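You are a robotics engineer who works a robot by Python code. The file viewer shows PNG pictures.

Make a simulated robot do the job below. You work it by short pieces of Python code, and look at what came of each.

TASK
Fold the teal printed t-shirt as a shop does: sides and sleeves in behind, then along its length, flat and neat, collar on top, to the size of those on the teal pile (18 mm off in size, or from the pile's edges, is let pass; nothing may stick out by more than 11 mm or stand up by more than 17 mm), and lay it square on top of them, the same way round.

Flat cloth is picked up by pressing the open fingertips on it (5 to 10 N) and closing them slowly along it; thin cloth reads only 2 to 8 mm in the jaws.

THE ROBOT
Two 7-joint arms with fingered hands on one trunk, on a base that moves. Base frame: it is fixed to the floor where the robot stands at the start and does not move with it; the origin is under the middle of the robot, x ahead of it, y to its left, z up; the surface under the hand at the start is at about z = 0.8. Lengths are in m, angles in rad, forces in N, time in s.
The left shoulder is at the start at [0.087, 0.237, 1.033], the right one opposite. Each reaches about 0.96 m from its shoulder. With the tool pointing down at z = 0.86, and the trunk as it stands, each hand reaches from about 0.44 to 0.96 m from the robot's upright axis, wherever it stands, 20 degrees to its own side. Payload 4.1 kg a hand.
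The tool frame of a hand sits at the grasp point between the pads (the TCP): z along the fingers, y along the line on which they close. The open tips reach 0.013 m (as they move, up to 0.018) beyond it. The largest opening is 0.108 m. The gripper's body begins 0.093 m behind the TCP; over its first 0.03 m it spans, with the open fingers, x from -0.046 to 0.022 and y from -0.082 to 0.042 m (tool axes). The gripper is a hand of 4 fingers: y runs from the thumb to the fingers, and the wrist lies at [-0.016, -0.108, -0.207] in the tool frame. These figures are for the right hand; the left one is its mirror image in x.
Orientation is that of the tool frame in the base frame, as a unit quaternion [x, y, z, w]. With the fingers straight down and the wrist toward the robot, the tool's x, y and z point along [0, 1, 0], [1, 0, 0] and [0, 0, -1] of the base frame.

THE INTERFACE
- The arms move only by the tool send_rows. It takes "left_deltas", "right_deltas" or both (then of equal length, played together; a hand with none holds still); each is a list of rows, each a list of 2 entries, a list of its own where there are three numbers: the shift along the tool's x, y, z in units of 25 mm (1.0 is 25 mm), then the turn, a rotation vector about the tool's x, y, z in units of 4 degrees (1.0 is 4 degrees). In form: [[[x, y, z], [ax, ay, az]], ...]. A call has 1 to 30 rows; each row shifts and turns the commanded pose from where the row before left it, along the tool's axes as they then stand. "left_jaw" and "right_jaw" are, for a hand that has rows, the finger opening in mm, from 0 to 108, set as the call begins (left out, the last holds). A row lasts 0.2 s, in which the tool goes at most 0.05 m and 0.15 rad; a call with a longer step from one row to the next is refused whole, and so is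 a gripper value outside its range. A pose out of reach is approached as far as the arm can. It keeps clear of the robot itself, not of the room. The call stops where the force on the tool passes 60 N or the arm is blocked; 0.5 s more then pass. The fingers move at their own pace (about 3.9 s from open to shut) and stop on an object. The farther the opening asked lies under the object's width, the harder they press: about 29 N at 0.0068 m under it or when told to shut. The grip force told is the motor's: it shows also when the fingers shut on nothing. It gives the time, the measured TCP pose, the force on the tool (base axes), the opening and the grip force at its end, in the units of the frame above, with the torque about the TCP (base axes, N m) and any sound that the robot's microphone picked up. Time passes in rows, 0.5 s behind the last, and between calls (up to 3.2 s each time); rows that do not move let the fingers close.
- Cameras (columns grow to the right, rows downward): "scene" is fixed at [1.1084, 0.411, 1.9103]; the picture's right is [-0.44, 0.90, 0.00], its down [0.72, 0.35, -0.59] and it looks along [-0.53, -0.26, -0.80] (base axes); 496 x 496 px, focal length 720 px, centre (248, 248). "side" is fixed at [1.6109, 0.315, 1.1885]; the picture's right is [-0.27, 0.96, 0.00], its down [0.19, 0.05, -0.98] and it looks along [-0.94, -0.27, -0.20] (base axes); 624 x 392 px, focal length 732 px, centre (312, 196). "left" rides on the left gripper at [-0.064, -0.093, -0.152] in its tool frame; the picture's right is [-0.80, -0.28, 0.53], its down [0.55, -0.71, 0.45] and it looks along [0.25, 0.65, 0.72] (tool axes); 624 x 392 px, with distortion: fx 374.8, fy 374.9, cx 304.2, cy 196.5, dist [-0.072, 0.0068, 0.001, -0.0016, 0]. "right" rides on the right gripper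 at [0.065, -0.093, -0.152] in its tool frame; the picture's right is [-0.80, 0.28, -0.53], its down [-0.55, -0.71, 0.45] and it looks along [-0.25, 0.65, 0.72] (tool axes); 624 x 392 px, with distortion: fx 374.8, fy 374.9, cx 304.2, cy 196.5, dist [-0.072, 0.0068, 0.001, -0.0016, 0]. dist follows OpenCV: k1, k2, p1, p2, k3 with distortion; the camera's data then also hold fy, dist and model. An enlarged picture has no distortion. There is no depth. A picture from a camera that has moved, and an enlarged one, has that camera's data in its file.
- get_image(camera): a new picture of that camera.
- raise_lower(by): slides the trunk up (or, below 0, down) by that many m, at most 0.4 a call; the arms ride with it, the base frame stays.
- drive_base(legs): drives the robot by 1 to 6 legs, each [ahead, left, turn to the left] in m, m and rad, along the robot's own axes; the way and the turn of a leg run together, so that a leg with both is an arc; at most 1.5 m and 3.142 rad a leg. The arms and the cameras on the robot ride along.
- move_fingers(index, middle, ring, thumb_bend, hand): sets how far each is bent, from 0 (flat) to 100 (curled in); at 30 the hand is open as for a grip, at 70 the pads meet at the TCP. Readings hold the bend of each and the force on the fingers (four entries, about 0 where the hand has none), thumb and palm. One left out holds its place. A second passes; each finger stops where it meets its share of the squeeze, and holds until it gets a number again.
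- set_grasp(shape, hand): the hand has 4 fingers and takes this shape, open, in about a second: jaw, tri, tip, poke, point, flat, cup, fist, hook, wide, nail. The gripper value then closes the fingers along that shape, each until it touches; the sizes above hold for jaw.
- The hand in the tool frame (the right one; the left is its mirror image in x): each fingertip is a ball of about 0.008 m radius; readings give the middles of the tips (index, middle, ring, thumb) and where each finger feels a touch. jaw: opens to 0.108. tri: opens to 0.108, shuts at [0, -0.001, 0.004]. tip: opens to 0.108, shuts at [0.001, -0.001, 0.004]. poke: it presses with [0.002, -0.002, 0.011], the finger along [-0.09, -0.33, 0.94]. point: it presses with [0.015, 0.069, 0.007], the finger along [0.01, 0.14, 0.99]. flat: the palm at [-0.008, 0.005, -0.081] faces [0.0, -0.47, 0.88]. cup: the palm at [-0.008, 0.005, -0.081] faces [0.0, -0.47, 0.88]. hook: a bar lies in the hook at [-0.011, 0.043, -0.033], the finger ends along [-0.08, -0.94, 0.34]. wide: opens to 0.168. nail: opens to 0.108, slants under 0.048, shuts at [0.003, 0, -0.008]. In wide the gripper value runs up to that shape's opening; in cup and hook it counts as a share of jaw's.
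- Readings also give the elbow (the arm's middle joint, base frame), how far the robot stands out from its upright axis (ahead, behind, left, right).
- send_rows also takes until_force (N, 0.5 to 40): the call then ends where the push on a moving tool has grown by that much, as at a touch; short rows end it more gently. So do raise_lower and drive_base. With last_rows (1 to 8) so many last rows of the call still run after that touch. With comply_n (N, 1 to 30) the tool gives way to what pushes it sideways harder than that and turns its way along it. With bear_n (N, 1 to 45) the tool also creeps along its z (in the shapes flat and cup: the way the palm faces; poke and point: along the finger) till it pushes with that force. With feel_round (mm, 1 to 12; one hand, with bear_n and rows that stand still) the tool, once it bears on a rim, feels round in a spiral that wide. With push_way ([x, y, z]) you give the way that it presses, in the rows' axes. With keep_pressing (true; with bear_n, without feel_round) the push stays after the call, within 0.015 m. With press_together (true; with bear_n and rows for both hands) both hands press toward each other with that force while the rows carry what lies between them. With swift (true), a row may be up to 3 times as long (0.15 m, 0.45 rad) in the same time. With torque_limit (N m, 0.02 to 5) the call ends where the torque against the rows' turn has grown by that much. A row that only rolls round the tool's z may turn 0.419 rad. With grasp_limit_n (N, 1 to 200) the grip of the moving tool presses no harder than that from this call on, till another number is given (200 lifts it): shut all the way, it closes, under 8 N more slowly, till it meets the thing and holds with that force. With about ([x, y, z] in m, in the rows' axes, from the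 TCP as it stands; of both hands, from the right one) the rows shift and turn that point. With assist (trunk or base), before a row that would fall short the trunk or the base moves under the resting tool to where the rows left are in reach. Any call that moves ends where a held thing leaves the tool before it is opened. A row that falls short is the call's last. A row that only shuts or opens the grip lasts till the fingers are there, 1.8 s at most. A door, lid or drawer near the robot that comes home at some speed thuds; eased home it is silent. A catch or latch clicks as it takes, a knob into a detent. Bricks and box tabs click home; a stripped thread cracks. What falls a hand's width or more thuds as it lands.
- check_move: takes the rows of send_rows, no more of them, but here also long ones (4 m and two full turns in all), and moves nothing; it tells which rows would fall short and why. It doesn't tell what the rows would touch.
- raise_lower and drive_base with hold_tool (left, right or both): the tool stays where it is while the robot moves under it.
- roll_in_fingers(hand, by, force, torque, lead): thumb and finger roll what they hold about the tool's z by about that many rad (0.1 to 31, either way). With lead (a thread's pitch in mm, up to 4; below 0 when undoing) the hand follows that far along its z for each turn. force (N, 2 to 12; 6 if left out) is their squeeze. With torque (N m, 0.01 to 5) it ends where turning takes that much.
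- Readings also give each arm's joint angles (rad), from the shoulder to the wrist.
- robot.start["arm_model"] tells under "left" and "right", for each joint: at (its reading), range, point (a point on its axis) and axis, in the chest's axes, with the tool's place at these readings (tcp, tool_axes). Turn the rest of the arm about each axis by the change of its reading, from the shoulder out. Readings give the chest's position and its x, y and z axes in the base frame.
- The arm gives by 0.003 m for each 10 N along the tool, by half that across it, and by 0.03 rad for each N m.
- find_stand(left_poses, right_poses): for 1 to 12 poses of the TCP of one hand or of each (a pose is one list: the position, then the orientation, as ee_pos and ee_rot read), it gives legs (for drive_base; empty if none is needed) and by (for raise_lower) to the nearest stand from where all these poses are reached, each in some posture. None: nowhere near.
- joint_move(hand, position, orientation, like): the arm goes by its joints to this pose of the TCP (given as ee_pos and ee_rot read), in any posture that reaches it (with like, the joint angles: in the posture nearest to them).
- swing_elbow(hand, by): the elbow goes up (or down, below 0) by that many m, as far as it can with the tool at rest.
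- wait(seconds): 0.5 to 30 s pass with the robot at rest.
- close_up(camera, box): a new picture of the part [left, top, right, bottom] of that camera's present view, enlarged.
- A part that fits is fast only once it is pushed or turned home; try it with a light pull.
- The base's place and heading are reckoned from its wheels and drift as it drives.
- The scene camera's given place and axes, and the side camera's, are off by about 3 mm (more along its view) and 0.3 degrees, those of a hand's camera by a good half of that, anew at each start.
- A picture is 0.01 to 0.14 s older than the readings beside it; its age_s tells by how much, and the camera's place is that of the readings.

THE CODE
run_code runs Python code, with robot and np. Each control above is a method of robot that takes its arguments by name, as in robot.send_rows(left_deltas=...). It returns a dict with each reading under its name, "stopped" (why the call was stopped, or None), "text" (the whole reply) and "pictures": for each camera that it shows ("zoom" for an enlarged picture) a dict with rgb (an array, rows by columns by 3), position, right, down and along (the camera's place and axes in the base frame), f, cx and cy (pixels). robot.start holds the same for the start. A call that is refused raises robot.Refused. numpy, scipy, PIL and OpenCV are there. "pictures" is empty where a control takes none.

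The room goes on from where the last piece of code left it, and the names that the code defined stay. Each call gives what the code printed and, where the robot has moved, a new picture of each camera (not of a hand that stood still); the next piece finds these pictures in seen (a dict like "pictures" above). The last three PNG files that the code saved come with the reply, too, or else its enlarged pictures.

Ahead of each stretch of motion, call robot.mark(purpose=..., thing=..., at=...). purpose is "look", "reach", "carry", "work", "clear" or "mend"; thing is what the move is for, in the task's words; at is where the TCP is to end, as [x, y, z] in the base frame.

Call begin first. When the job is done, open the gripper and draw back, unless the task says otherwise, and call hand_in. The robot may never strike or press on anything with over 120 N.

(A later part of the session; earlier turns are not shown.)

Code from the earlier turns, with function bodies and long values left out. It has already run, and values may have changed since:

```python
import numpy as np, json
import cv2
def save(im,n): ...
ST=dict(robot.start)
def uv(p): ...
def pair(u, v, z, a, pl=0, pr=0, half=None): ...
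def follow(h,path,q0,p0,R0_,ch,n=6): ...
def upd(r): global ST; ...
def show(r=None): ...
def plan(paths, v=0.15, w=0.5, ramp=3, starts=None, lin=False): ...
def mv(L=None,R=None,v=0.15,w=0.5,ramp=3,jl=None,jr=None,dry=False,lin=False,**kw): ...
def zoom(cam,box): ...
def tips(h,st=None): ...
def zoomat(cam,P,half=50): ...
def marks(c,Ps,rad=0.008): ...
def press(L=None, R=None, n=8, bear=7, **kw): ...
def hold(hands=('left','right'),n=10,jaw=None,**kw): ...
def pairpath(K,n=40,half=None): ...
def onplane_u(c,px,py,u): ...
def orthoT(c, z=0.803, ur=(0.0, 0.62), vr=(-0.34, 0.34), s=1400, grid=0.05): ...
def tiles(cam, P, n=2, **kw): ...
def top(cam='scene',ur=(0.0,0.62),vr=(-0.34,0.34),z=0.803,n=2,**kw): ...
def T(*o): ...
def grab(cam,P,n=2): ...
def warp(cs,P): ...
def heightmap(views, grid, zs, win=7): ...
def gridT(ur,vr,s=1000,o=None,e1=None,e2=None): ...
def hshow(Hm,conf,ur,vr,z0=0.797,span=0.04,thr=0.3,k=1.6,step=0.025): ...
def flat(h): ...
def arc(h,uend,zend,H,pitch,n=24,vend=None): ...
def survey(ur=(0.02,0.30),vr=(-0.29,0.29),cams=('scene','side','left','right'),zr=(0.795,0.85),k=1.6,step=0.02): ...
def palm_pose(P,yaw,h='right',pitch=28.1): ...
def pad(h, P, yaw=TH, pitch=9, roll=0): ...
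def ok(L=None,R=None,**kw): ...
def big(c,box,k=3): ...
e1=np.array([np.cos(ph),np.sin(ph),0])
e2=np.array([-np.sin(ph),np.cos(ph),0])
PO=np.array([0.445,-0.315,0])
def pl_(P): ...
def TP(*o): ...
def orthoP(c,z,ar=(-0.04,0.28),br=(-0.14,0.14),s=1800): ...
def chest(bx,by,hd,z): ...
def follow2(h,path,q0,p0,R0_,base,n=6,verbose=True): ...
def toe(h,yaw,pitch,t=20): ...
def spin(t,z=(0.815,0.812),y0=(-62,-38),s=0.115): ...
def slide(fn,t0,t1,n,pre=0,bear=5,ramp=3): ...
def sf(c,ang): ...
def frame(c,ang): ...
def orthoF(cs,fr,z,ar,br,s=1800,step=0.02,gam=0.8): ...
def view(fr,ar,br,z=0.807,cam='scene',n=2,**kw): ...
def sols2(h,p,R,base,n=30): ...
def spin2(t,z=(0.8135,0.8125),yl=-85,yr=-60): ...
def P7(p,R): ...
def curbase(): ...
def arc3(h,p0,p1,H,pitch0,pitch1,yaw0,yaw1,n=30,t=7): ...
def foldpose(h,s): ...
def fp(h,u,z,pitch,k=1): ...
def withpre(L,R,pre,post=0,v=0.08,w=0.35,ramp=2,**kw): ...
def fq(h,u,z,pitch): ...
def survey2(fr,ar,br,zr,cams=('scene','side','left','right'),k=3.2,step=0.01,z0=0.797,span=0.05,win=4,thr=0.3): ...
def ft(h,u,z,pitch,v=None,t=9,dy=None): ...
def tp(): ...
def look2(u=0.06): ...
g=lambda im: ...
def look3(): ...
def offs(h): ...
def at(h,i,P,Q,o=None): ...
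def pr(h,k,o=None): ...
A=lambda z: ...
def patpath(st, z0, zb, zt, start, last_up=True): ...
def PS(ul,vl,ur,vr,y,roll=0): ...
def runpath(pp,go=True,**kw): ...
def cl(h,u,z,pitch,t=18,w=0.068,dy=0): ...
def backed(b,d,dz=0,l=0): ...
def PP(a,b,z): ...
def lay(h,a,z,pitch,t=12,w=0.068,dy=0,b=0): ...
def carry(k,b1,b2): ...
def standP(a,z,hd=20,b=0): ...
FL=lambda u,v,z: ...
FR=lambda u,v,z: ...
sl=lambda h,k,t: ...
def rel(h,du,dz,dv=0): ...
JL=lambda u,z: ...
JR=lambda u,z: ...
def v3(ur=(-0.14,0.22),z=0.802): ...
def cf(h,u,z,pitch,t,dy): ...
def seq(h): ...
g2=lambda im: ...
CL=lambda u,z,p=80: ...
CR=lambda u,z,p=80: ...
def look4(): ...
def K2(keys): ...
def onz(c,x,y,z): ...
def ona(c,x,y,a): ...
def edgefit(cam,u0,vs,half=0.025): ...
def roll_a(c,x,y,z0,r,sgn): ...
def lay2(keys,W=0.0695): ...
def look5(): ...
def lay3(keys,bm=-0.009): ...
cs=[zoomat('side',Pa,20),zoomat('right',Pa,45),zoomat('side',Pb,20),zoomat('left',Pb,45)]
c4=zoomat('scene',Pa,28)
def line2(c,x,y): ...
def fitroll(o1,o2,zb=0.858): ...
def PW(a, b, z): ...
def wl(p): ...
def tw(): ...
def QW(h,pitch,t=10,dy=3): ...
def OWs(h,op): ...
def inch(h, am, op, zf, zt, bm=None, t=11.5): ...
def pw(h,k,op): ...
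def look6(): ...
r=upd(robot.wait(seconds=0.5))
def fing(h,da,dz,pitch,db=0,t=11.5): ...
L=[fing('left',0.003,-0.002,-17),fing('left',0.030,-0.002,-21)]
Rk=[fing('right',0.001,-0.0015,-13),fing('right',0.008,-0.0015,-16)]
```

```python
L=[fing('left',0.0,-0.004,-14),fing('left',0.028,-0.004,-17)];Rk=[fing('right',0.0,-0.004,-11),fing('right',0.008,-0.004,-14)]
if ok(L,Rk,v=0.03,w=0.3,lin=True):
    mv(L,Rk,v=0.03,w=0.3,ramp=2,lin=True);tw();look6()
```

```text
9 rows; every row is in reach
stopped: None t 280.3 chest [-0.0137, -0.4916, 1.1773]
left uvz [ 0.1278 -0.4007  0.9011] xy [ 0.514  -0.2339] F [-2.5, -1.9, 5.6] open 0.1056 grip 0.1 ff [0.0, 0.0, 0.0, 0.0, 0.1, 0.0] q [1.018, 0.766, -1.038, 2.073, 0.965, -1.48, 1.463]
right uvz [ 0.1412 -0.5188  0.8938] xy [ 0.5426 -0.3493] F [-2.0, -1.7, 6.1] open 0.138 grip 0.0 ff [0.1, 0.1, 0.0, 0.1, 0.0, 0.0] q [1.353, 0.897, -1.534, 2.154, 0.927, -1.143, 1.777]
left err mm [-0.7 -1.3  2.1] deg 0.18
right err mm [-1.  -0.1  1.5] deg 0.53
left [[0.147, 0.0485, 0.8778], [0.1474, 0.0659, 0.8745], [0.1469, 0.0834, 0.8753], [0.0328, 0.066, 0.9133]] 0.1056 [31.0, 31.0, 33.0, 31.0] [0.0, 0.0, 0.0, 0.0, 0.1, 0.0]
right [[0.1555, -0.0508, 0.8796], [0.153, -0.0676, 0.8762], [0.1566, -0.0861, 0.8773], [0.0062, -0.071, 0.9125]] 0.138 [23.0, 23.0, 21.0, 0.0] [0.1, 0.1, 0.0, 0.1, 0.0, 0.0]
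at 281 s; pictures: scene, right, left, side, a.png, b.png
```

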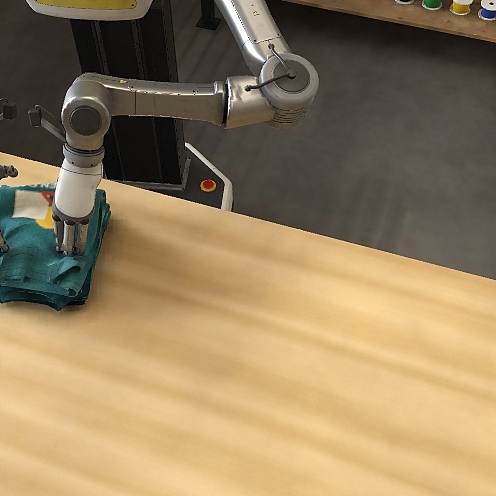

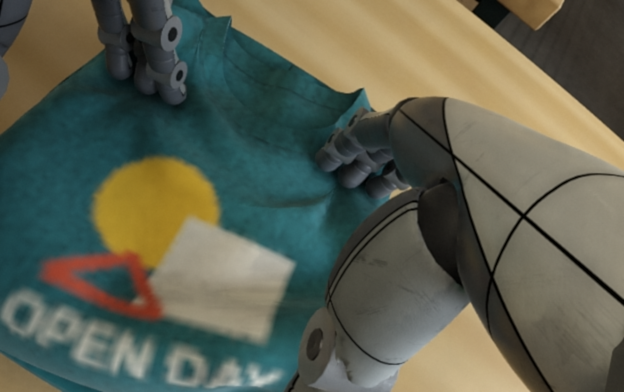

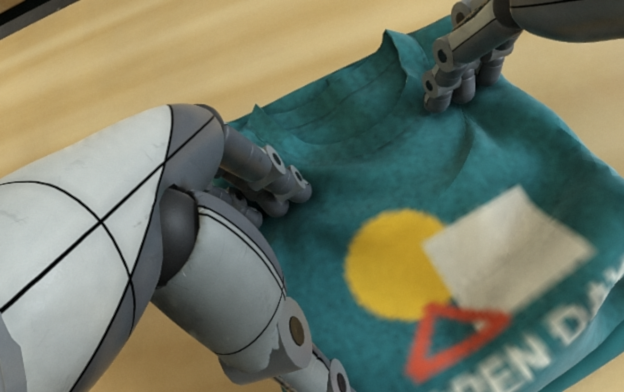

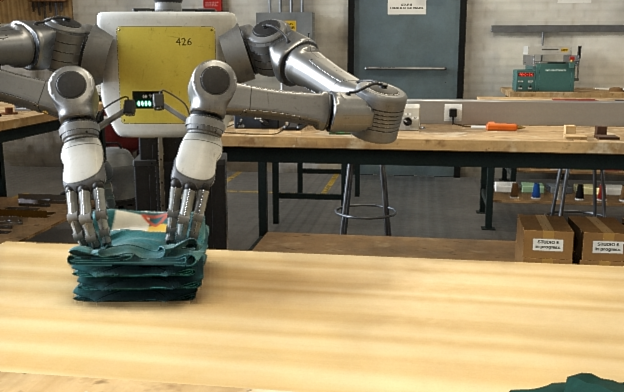

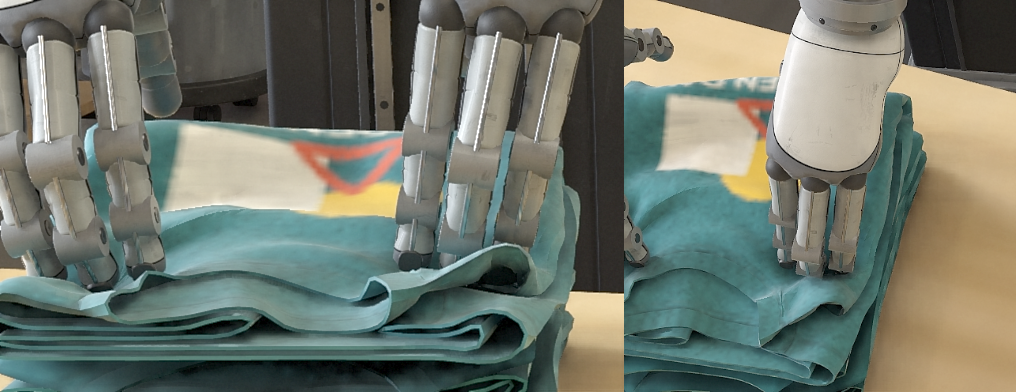

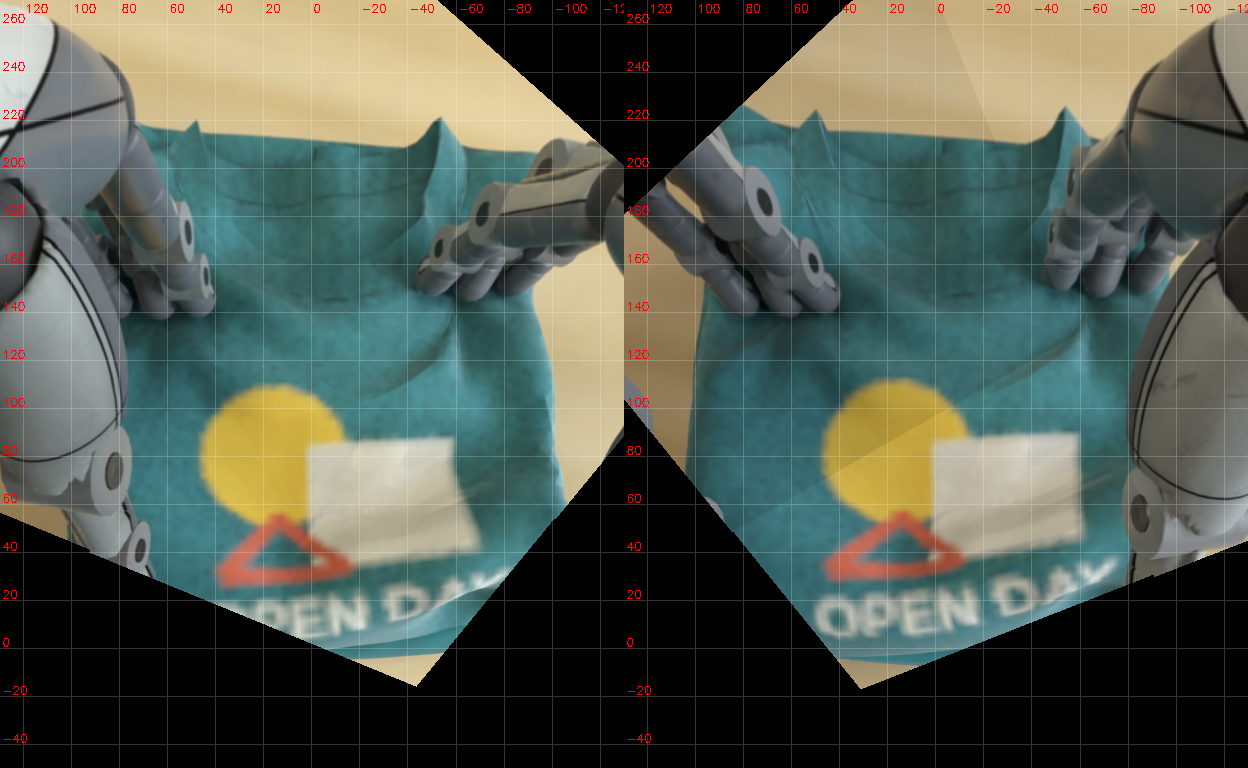

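```python
def far():
    global cs,c4
    Pa=PP(0.205,0.065,0.875);Pb=PP(0.21,-0.07,0.875)
    cs=[zoomat('side',Pa,20),zoomat('side',Pb,20)];c4=zoomat('scene',PP(0.205,0.05,0.875),36)
    save(g(np.hstack([np.vstack([cs[0]['rgb'],cs[1]['rgb']]),cv2.resize(c4['rgb'],(784,784))])),'a.png')
far();K4=496/784
def s4(x,y): return (c4,(x-624)*K4,y*K4)
```

```text
at 281 s; pictures: a.png
```

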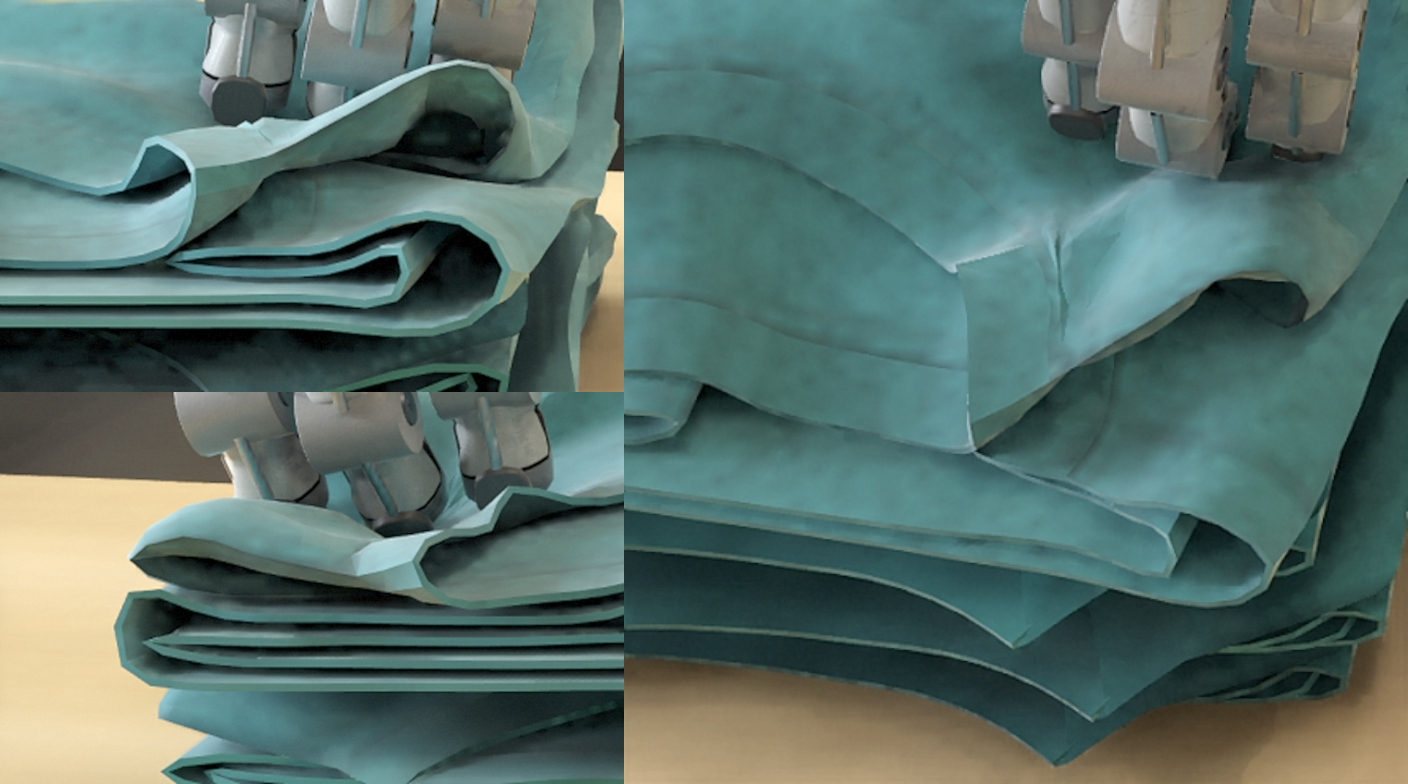

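```python
print('tip L',TP((cs[0],186,228),s4(974,450)))
print('shoulder L',TP((cs[0],520,120),s4(1305,318)))
print('hem side L',TP((cs[0],503,280),s4(1268,575)))
print('inner hem L',TP((cs[0],400,290),s4(1172,568)))
print('flap end',TP((cs[0],168,262),s4(985,458)))
print('hem R',ona(cs[1],400,690-392,0.215), 'earlier z 0.8603')
print('tipR',ona(cs[1],425,592-392,0.22))
```

```text
tip L (array([0.2151, 0.0463, 0.8738]), [array([-0.3, -0.4]), array([0.4, 0.1])])
shoulder L (array([0.1915, 0.0963, 0.8839]), [array([-2.1, -0.9]), array([1.6, 0.4])])
hem side L (array([0.2304, 0.0966, 0.8687]), [array([ 0.1, -0.3]), array([0.2, 0. ])])
inner hem L (array([0.2297, 0.0807, 0.8672]), [array([ 0.1, -0.2]), array([ 0.2, -0. ])])
flap end (array([0.2118, 0.0441, 0.8668]), [array([8.5, 2.4]), array([-5.2, -1.4])])
hem R [ 0.215  -0.0563  0.8597] earlier z 0.8603
tipR [ 0.22   -0.0505  0.877 ]
at 281 s; pictures: none, as the robot has not moved
```

```python
a=zoomat('scene',PP(0.03,0.085,0.875),30)['rgb'];b=zoomat('scene',PP(0.02,-0.05,0.885),36)['rgb']
save(g(np.hstack([a,b])),'a.png')
a=zoomat('left',PP(0.03,-0.08,0.885),70)['rgb'];b=zoomat('right',PP(0.02,0.07,0.885),70)['rgb']
c=zoomat('side',PP(0.03,0.09,0.88),18)['rgb'];d=zoomat('side',PP(0.03,-0.09,0.885),18)['rgb']
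save(g(np.vstack([np.hstack([a,b]),np.hstack([c,d])])),'b.png')
```

```text
at 281 s; pictures: a.png, b.png
```

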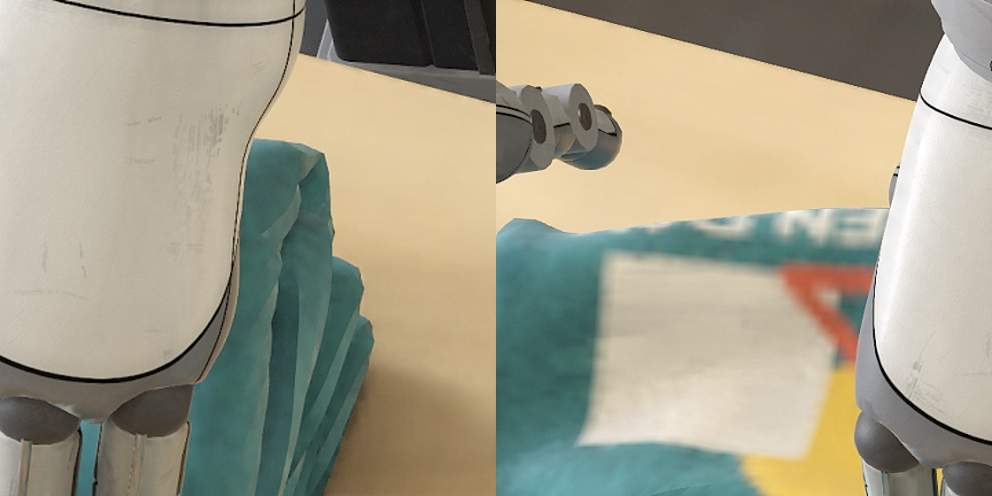

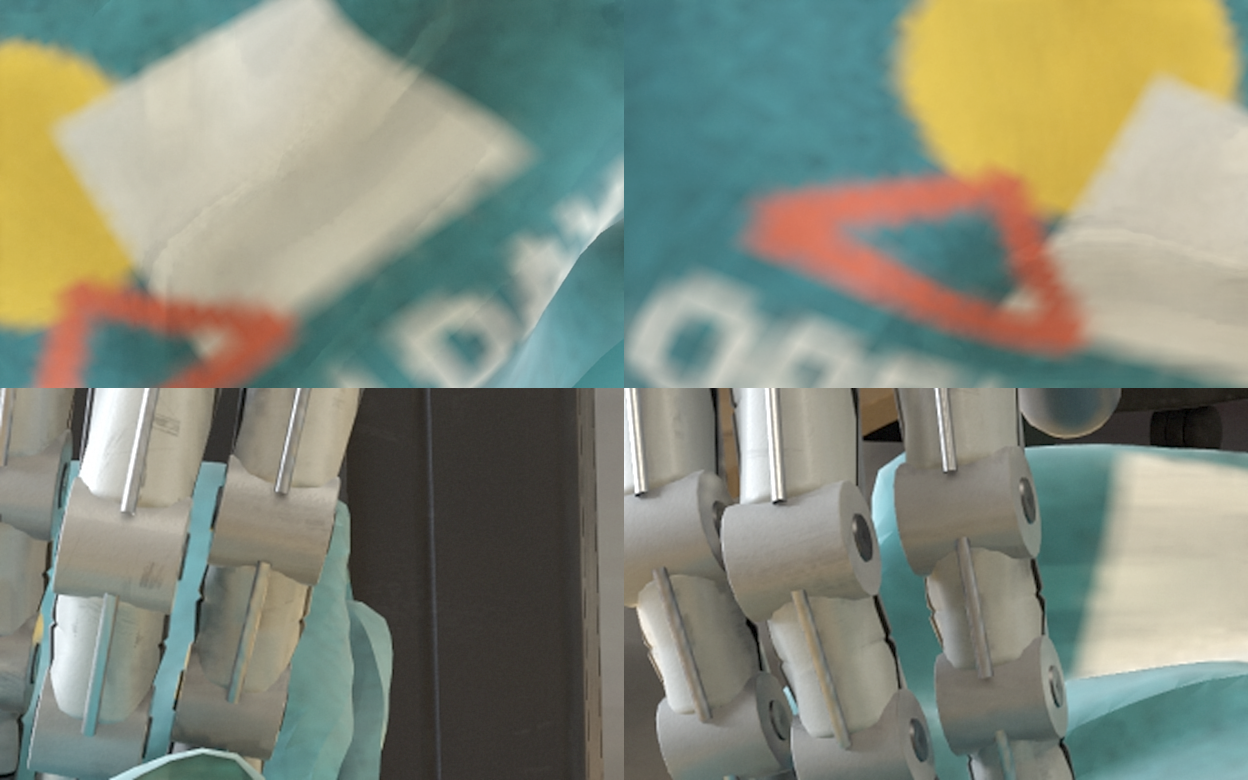

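```python
L=[rel('left',0,0.025),(PW(0.05,0.06,0.945),QW('left',2,11.5,1.5))];Rk=[rel('right',0,0.03),(PW(0.06,-0.064,0.945),QW('right',2,11.5,1.5))]
if ok(L,Rk,v=0.1):
    r=mv(L,Rk,v=0.1)
    if not r['stopped']:
        for h in('left','right'): upd(robot.move_fingers(index=64,middle=64,ring=64,thumb_bend=55,hand=h))
        tw();look6()
        im,Hm,conf,V=survey2((PO-0.006*e2,e1,e2),(-0.04,0.24),(-0.12,0.12),(0.85,0.925),z0=0.858,span=0.06,k=3.4,win=5,cams=('left','right'),thr=0.15);save(im,'h.png')
```

```text
8 rows; every row is in reach
stopped: None t 283.1 chest [-0.0118, -0.4907, 1.1767]
left uvz [ 0.0872 -0.4073  0.9454] xy [ 0.4746 -0.2458] F [2.9, 1.6, -0.9] open 0.1056 grip 0.1 ff [0.1, 0.0, 0.0, 0.0, 0.1, 0.0] q [0.96, 0.826, -1.089, 2.395, 0.574, -1.58, 1.628]
right uvz [ 0.1243 -0.5262  0.9451] xy [ 0.5268 -0.3588] F [0.2, 0.2, -1.6] open 0.1385 grip 0.1 ff [0.0, 0.1, 0.0, 0.0, 0.0, 0.0] q [1.354, 0.96, -1.539, 2.37, 0.616, -1.295, 1.943]
left err mm [ 1.2  0.9 -2.1] deg 0.47
right err mm [ 1.6  1.1 -2.4] deg 0.69
left [[0.0824, 0.0467, 0.9364], [0.0674, 0.0685, 0.9364], [0.07, 0.0856, 0.9371], [0.0241, 0.0625, 0.9379]] 0.0456 [47.0, 64.0, 64.0, 54.0] [0.0, 0.1, 0.0, 0.0, 0.0, 0.0]
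right [[0.0955, -0.0505, 0.9393], [0.0997, -0.0687, 0.9362], [0.0915, -0.0896, 0.9362], [0.0321, -0.0667, 0.9382]] 0.0492 [50.0, 46.0, 54.0, 47.0] [0.0, 0.1, 0.0, 0.1, 0.0, 0.0]
at 286 s; pictures: scene, right, left, side, a.png, b.png, h.png
```

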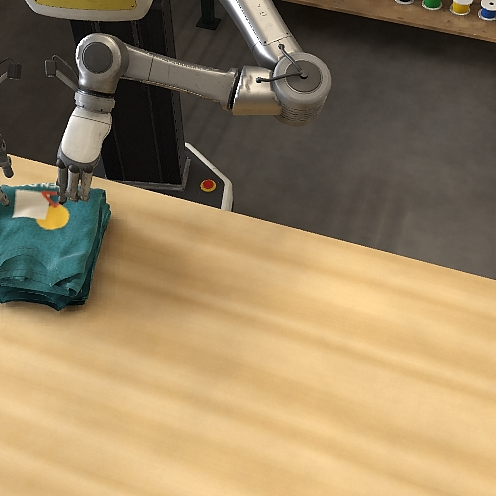

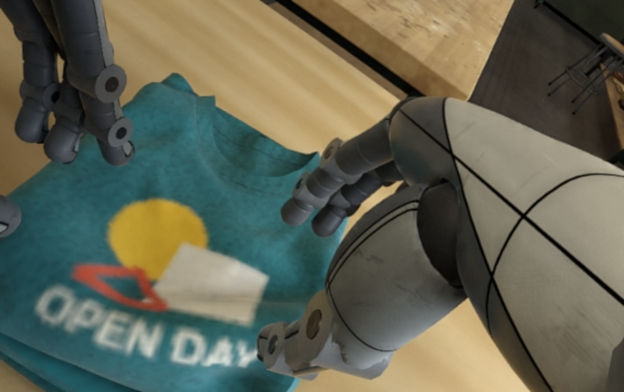

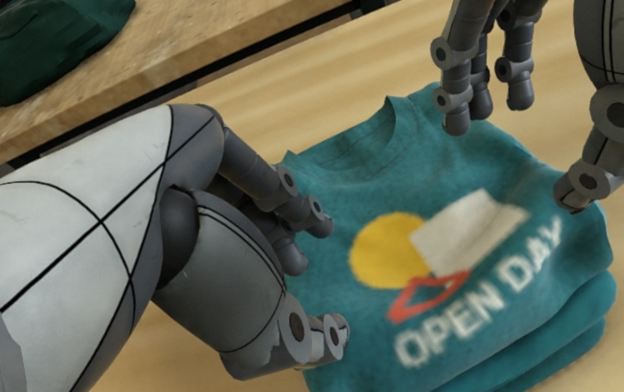

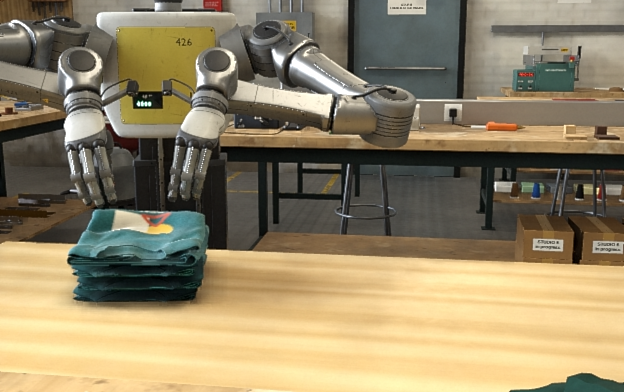

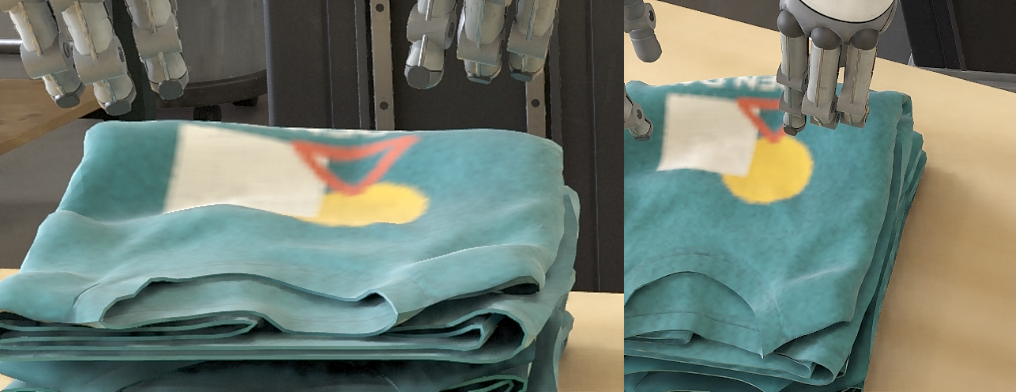

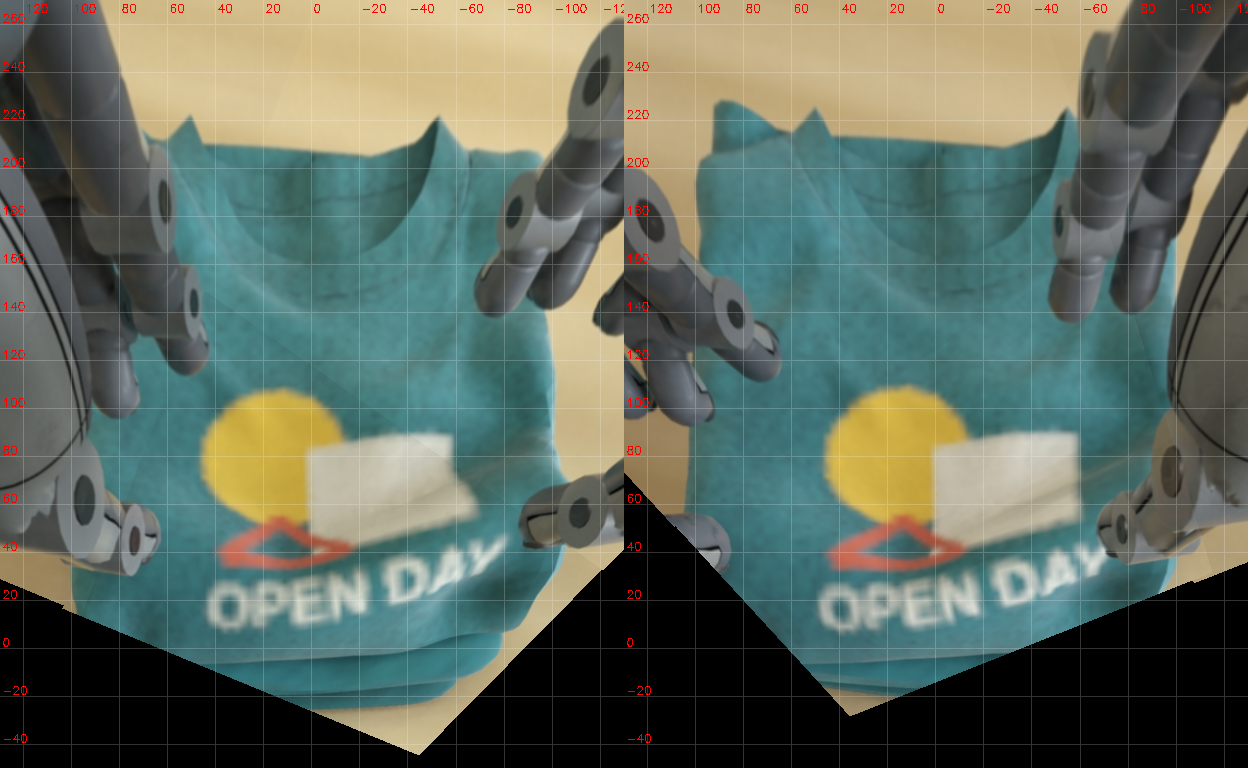

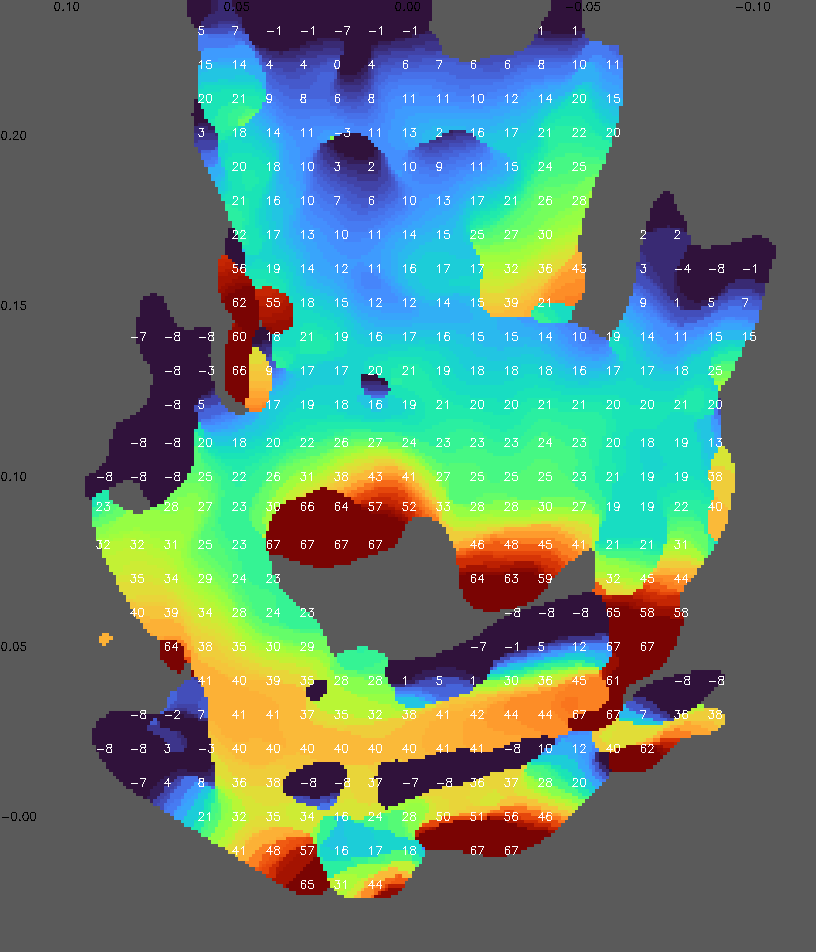

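```python
r=upd(robot.wait(seconds=0.5));tw()
for h in('left','right'):
    if min(ST[h+'_bend'][:3])<60: upd(robot.move_fingers(index=64,middle=64,ring=64,thumb_bend=55,hand=h))
tw();print({h:offs(h) for h in('left','right')})
```

```text
left [[0.0823, 0.0468, 0.9364], [0.0674, 0.0686, 0.9364], [0.0699, 0.0856, 0.9371], [0.024, 0.0625, 0.9379]] 0.0456 [47.0, 64.0, 64.0, 54.0] [0.0, 0.0, 0.1, 0.0, 0.0, 0.1]
right [[0.0783, -0.0527, 0.9397], [0.0805, -0.0702, 0.9363], [0.0785, -0.0898, 0.9372], [0.0341, -0.0653, 0.9387]] 0.0312 [63.0, 62.0, 64.0, 55.0] [0.0, 0.0, 0.0, 0.0, 0.0, 0.0]
left [[0.0788, 0.0485, 0.9363], [0.0674, 0.0685, 0.9364], [0.07, 0.0856, 0.9371], [0.0241, 0.0625, 0.9379]] 0.0415 [52.0, 64.0, 64.0, 55.0] [0.0, 0.0, 0.1, 0.0, 0.0, 0.0]
right [[0.0784, -0.0527, 0.9397], [0.0778, -0.0711, 0.9371], [0.0799, -0.0905, 0.9367], [0.0342, -0.0653, 0.9387]] 0.031 [63.0, 64.0, 64.0, 55.0] [0.0, 0.0, 0.0, 0.0, 0.1, 0.0]
{'left': array([[-0.0097,  0.0274,  0.0085],
       [ 0.0096,  0.0153,  0.0042],
       [ 0.0262,  0.0172,  0.0002],
       [ 0.0019, -0.0277,  0.003 ]]), 'right': array([[ 0.0094,  0.0165,  0.0052],
       [-0.009 ,  0.0155,  0.004 ],
       [-0.0282,  0.0173,  0.0006],
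       [-0.0016, -0.0279,  0.0029]])}
at 288 s; pictures: scene, right, left, side
```

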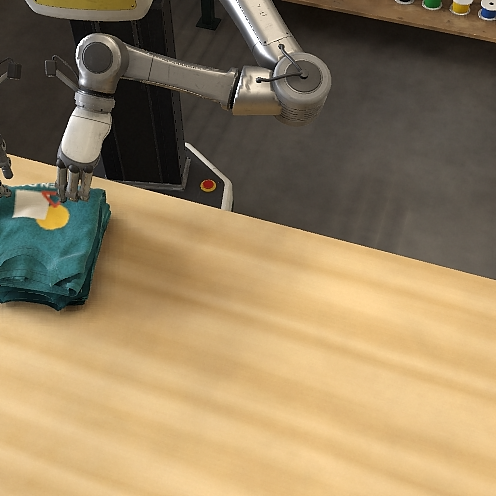

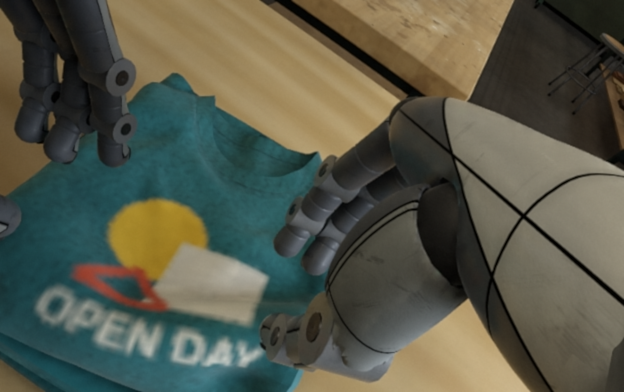

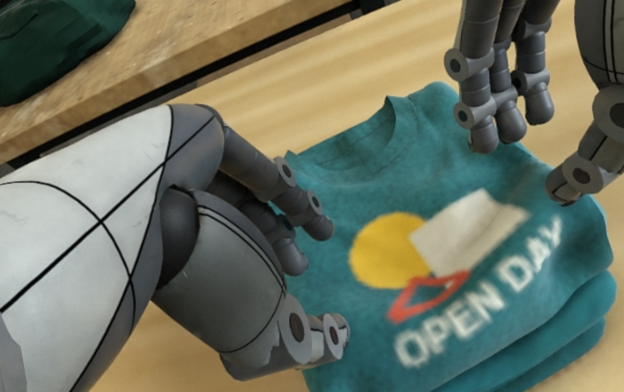

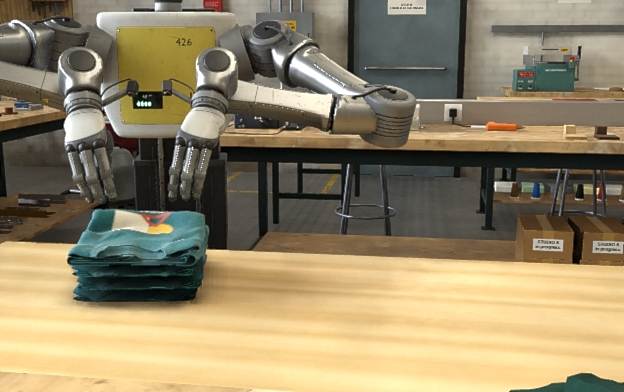

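```python
for h in('left','right'): upd(robot.move_fingers(index=79,middle=79,ring=79,hand=h))
tw()
def thb(h,a,b,z,pitch=3):
    Q=QW(h,pitch,11.5,1.5);return PW(a,b,z)-Q.apply(offs(h)[3]),Q
L=[thb('left',0.003,0.062,0.912),thb('left',0.005,0.062,0.899),thb('left',0.013,0.062,0.886),thb('left',0.015,0.062,0.875)]
Rk=[thb('right',0.017,-0.066,0.912),thb('right',0.018,-0.066,0.899),thb('right',0.020,-0.066,0.886),thb('right',0.020,-0.066,0.875)]
if ok(L,Rk,v=0.04):
    robot.mark(purpose='mend',thing='teal t-shirt on the pile: set the fold and stroke the slack toward the collar',at=Rk[-1][0].round(3).tolist())
    mv(L,Rk,v=0.04,ramp=2);tw();look6()
```

```text
left [[0.0399, 0.0586, 0.9556], [0.0422, 0.0744, 0.9543], [0.0416, 0.0905, 0.9539], [0.0241, 0.0625, 0.9379]] 0.0089 [79.0, 79.0, 79.0, 55.0] [0.0, 0.0, 0.1, 0.0, 0.0, 0.0]
right [[0.0507, -0.0616, 0.9552], [0.0528, -0.078, 0.9551], [0.0514, -0.0953, 0.9551], [0.0341, -0.0653, 0.9387]] 0.0089 [79.0, 79.0, 79.0, 55.0] [0.1, 0.1, 0.1, 0.0, 0.1, 0.1]
13 rows; every row is in reach
stopped: None t 293.4 chest [-0.0126, -0.491, 1.1777]
left uvz [ 0.0784 -0.4095  0.8837] xy [ 0.4661 -0.2491] F [-1.1, 0.2, 2.8] open 0.0091 grip 0.1 ff [0.1, 0.0, 0.1, 0.0, 0.0, 0.1] q [0.846, 0.806, -1.196, 2.351, 0.367, -1.496, 1.635]
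right uvz [ 0.1107 -0.5302  0.8828] xy [ 0.5138 -0.3646] F [0.7, 0.4, 2.6] open 0.0089 grip 0.0 ff [0.1, 0.0, 0.0, 0.0, 0.1, 0.0] q [1.22, 0.909, -1.623, 2.34, 0.387, -1.302, 1.993]
left err mm [-0.1  0.1  1.4] deg 0.28
right err mm [ 0.1 -0.4  0.7] deg 0.3
left [[0.0303, 0.0584, 0.8945], [0.0326, 0.0743, 0.8932], [0.032, 0.0902, 0.8928], [0.0149, 0.0622, 0.8765]] 0.0091 [79.0, 79.0, 79.0, 55.0] [0.1, 0.0, 0.1, 0.0, 0.0, 0.1]
right [[0.0352, -0.0625, 0.8938], [0.0374, -0.0788, 0.8921], [0.0369, -0.0966, 0.8926], [0.02, -0.0665, 0.8758]] 0.0089 [79.0, 79.0, 79.0, 55.0] [0.1, 0.0, 0.0, 0.0, 0.1, 0.0]
at 293 s; pictures: scene, right, left, side, a.png, b.png
```

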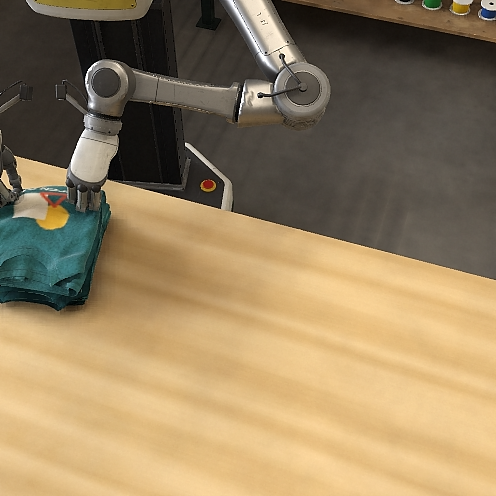

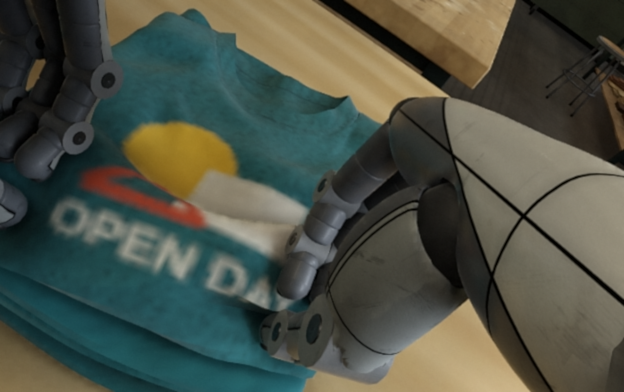

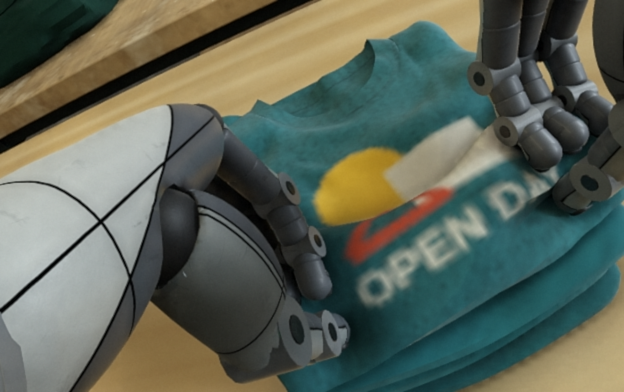

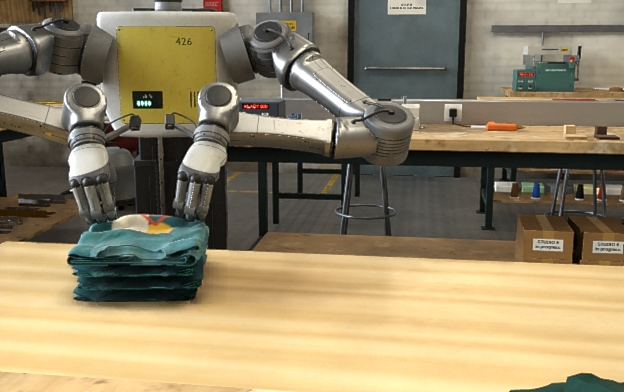

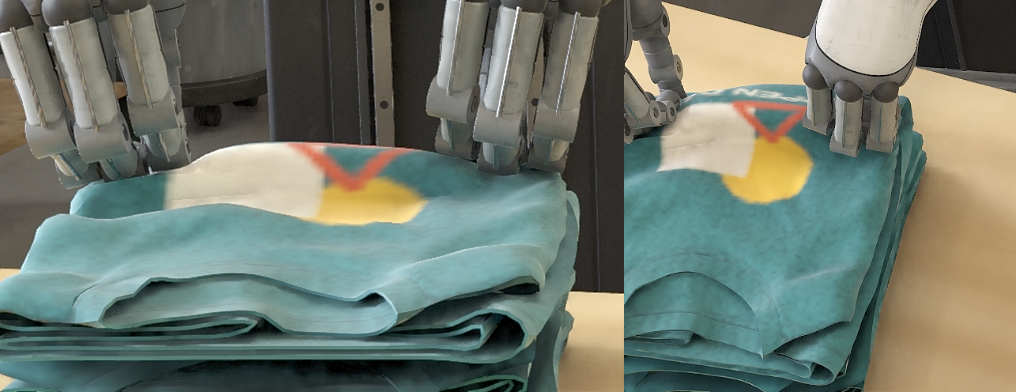

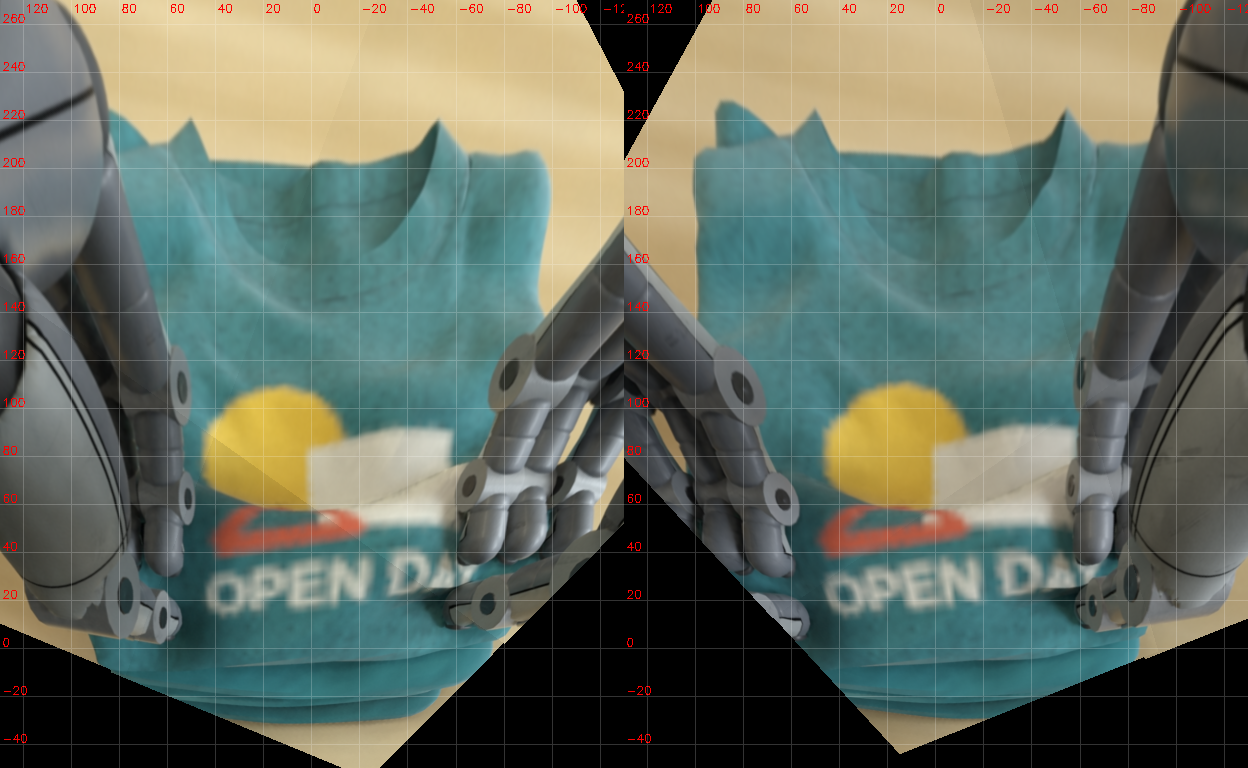

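```python
for h in('left','right'): upd(robot.move_fingers(index=24,middle=24,ring=24,hand=h))
upd(robot.wait(seconds=1.0));show();tw();look6()
```

```text
stopped: None t 297.5 chest [-0.0123, -0.4909, 1.1776]
left uvz [ 0.0787 -0.4094  0.8826] xy [ 0.4664 -0.2489] F [0.5, 0.0, 0.2] open 0.0828 grip 0.1 ff [0.0, 0.0, 0.0, 0.1, 0.1, 0.0] q [0.845, 0.805, -1.199, 2.349, 0.361, -1.496, 1.637]
right uvz [ 0.1106 -0.5303  0.8827] xy [ 0.5137 -0.3647] F [-0.8, -0.3, 0.9] open 0.0852 grip 0.0 ff [0.0, 0.0, 0.0, 0.0, 0.0, 0.1] q [1.216, 0.909, -1.625, 2.342, 0.372, -1.307, 1.997]
left [[0.1114, 0.0496, 0.8848], [0.1163, 0.0681, 0.8788], [0.1163, 0.0864, 0.8814], [0.0149, 0.0615, 0.8746]] 0.0828 [25.0, 24.0, 24.0, 55.0] [0.0, 0.0, 0.0, 0.1, 0.1, 0.0]
right [[0.1187, -0.053, 0.8858], [0.1199, -0.0711, 0.8789], [0.1196, -0.0914, 0.8803], [0.0198, -0.0669, 0.8755]] 0.0852 [24.0, 25.0, 24.0, 55.0] [0.0, 0.0, 0.0, 0.0, 0.0, 0.1]
at 301 s; pictures: scene, right, left, side, a.png, b.png
```

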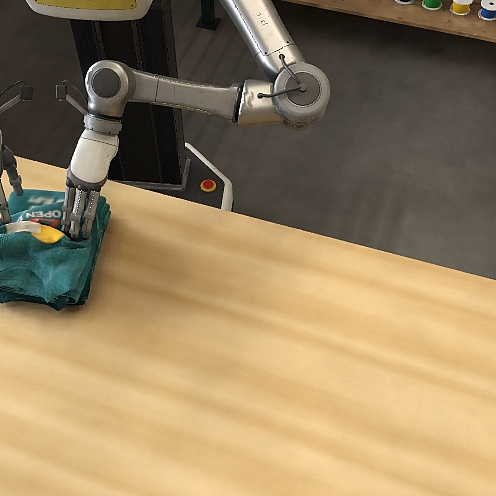

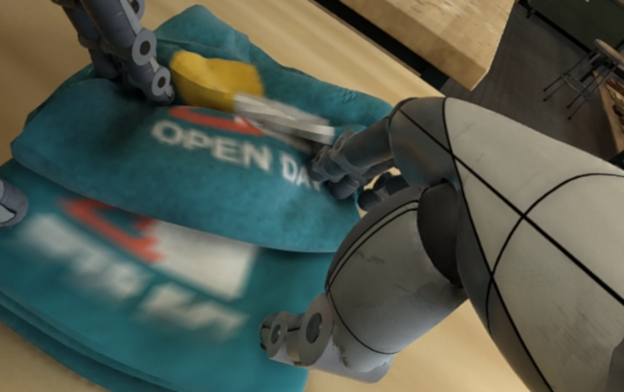

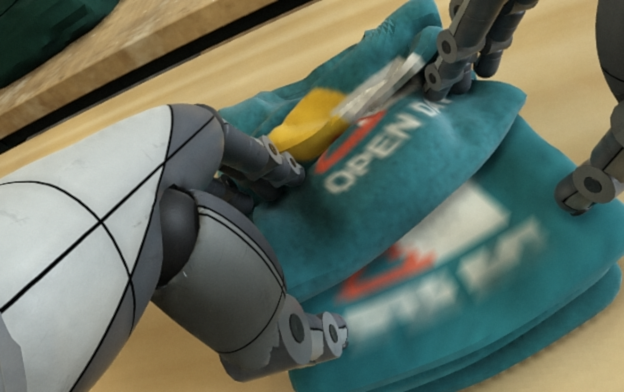

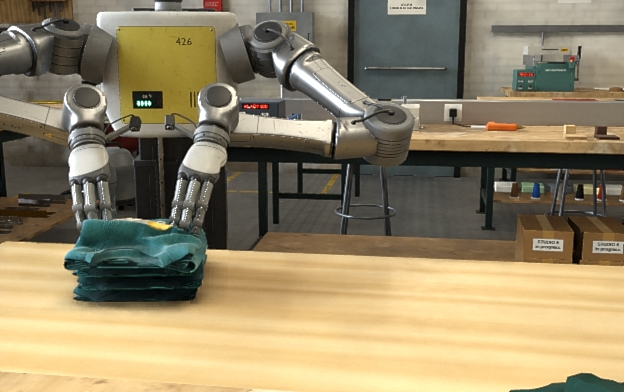

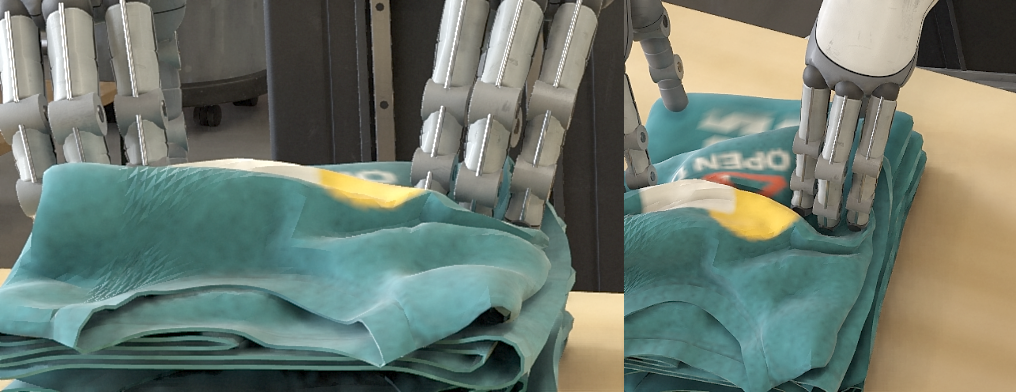

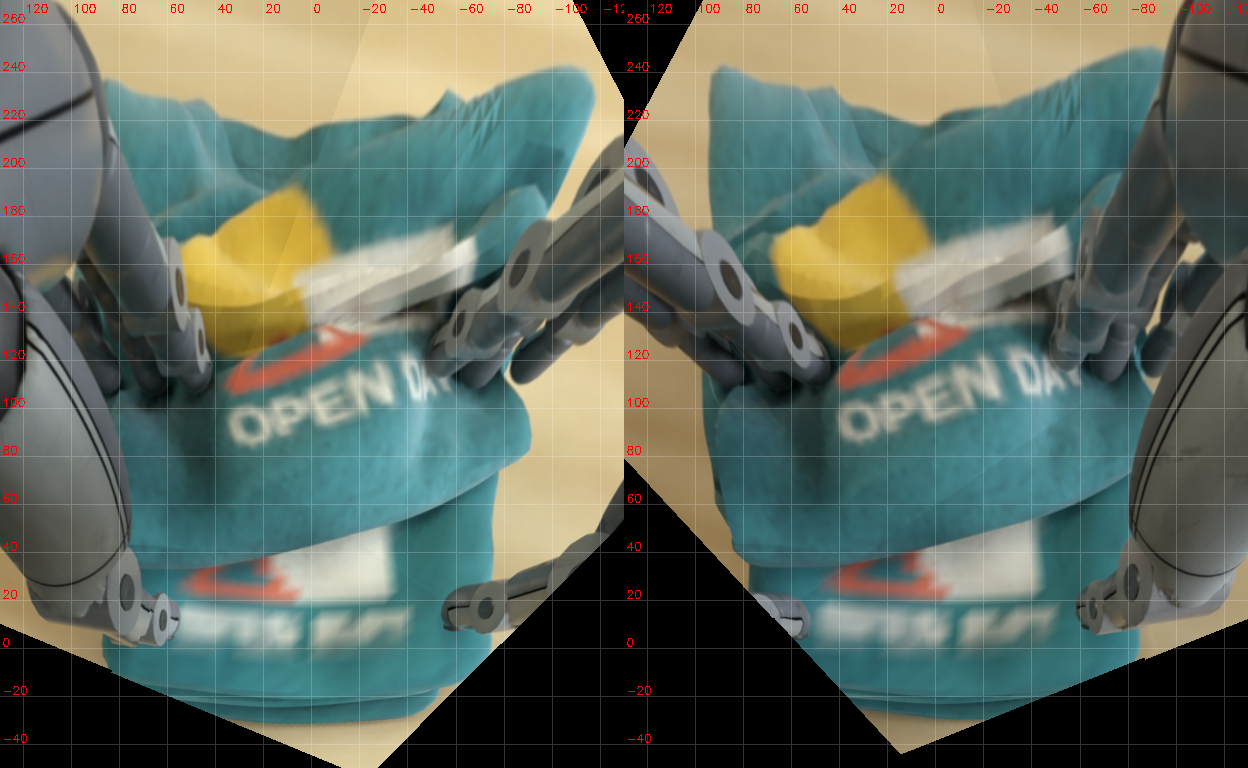

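```python
far()
a=zoomat('scene',PP(0.12,0.07,0.88),42)['rgb'];b=zoomat('side',PP(0.13,0.0,0.88),50)['rgb']
save(g(np.hstack([a,cv2.resize(b,(789,496))])),'b.png')
a=zoomat('left',PP(0.09,-0.06,0.88),80)['rgb'];b=zoomat('right',PP(0.07,0.06,0.88),80)['rgb']
save(g(np.hstack([a,b])),'c.png')
```

```text
at 301 s; pictures: a.png, b.png, c.png
```

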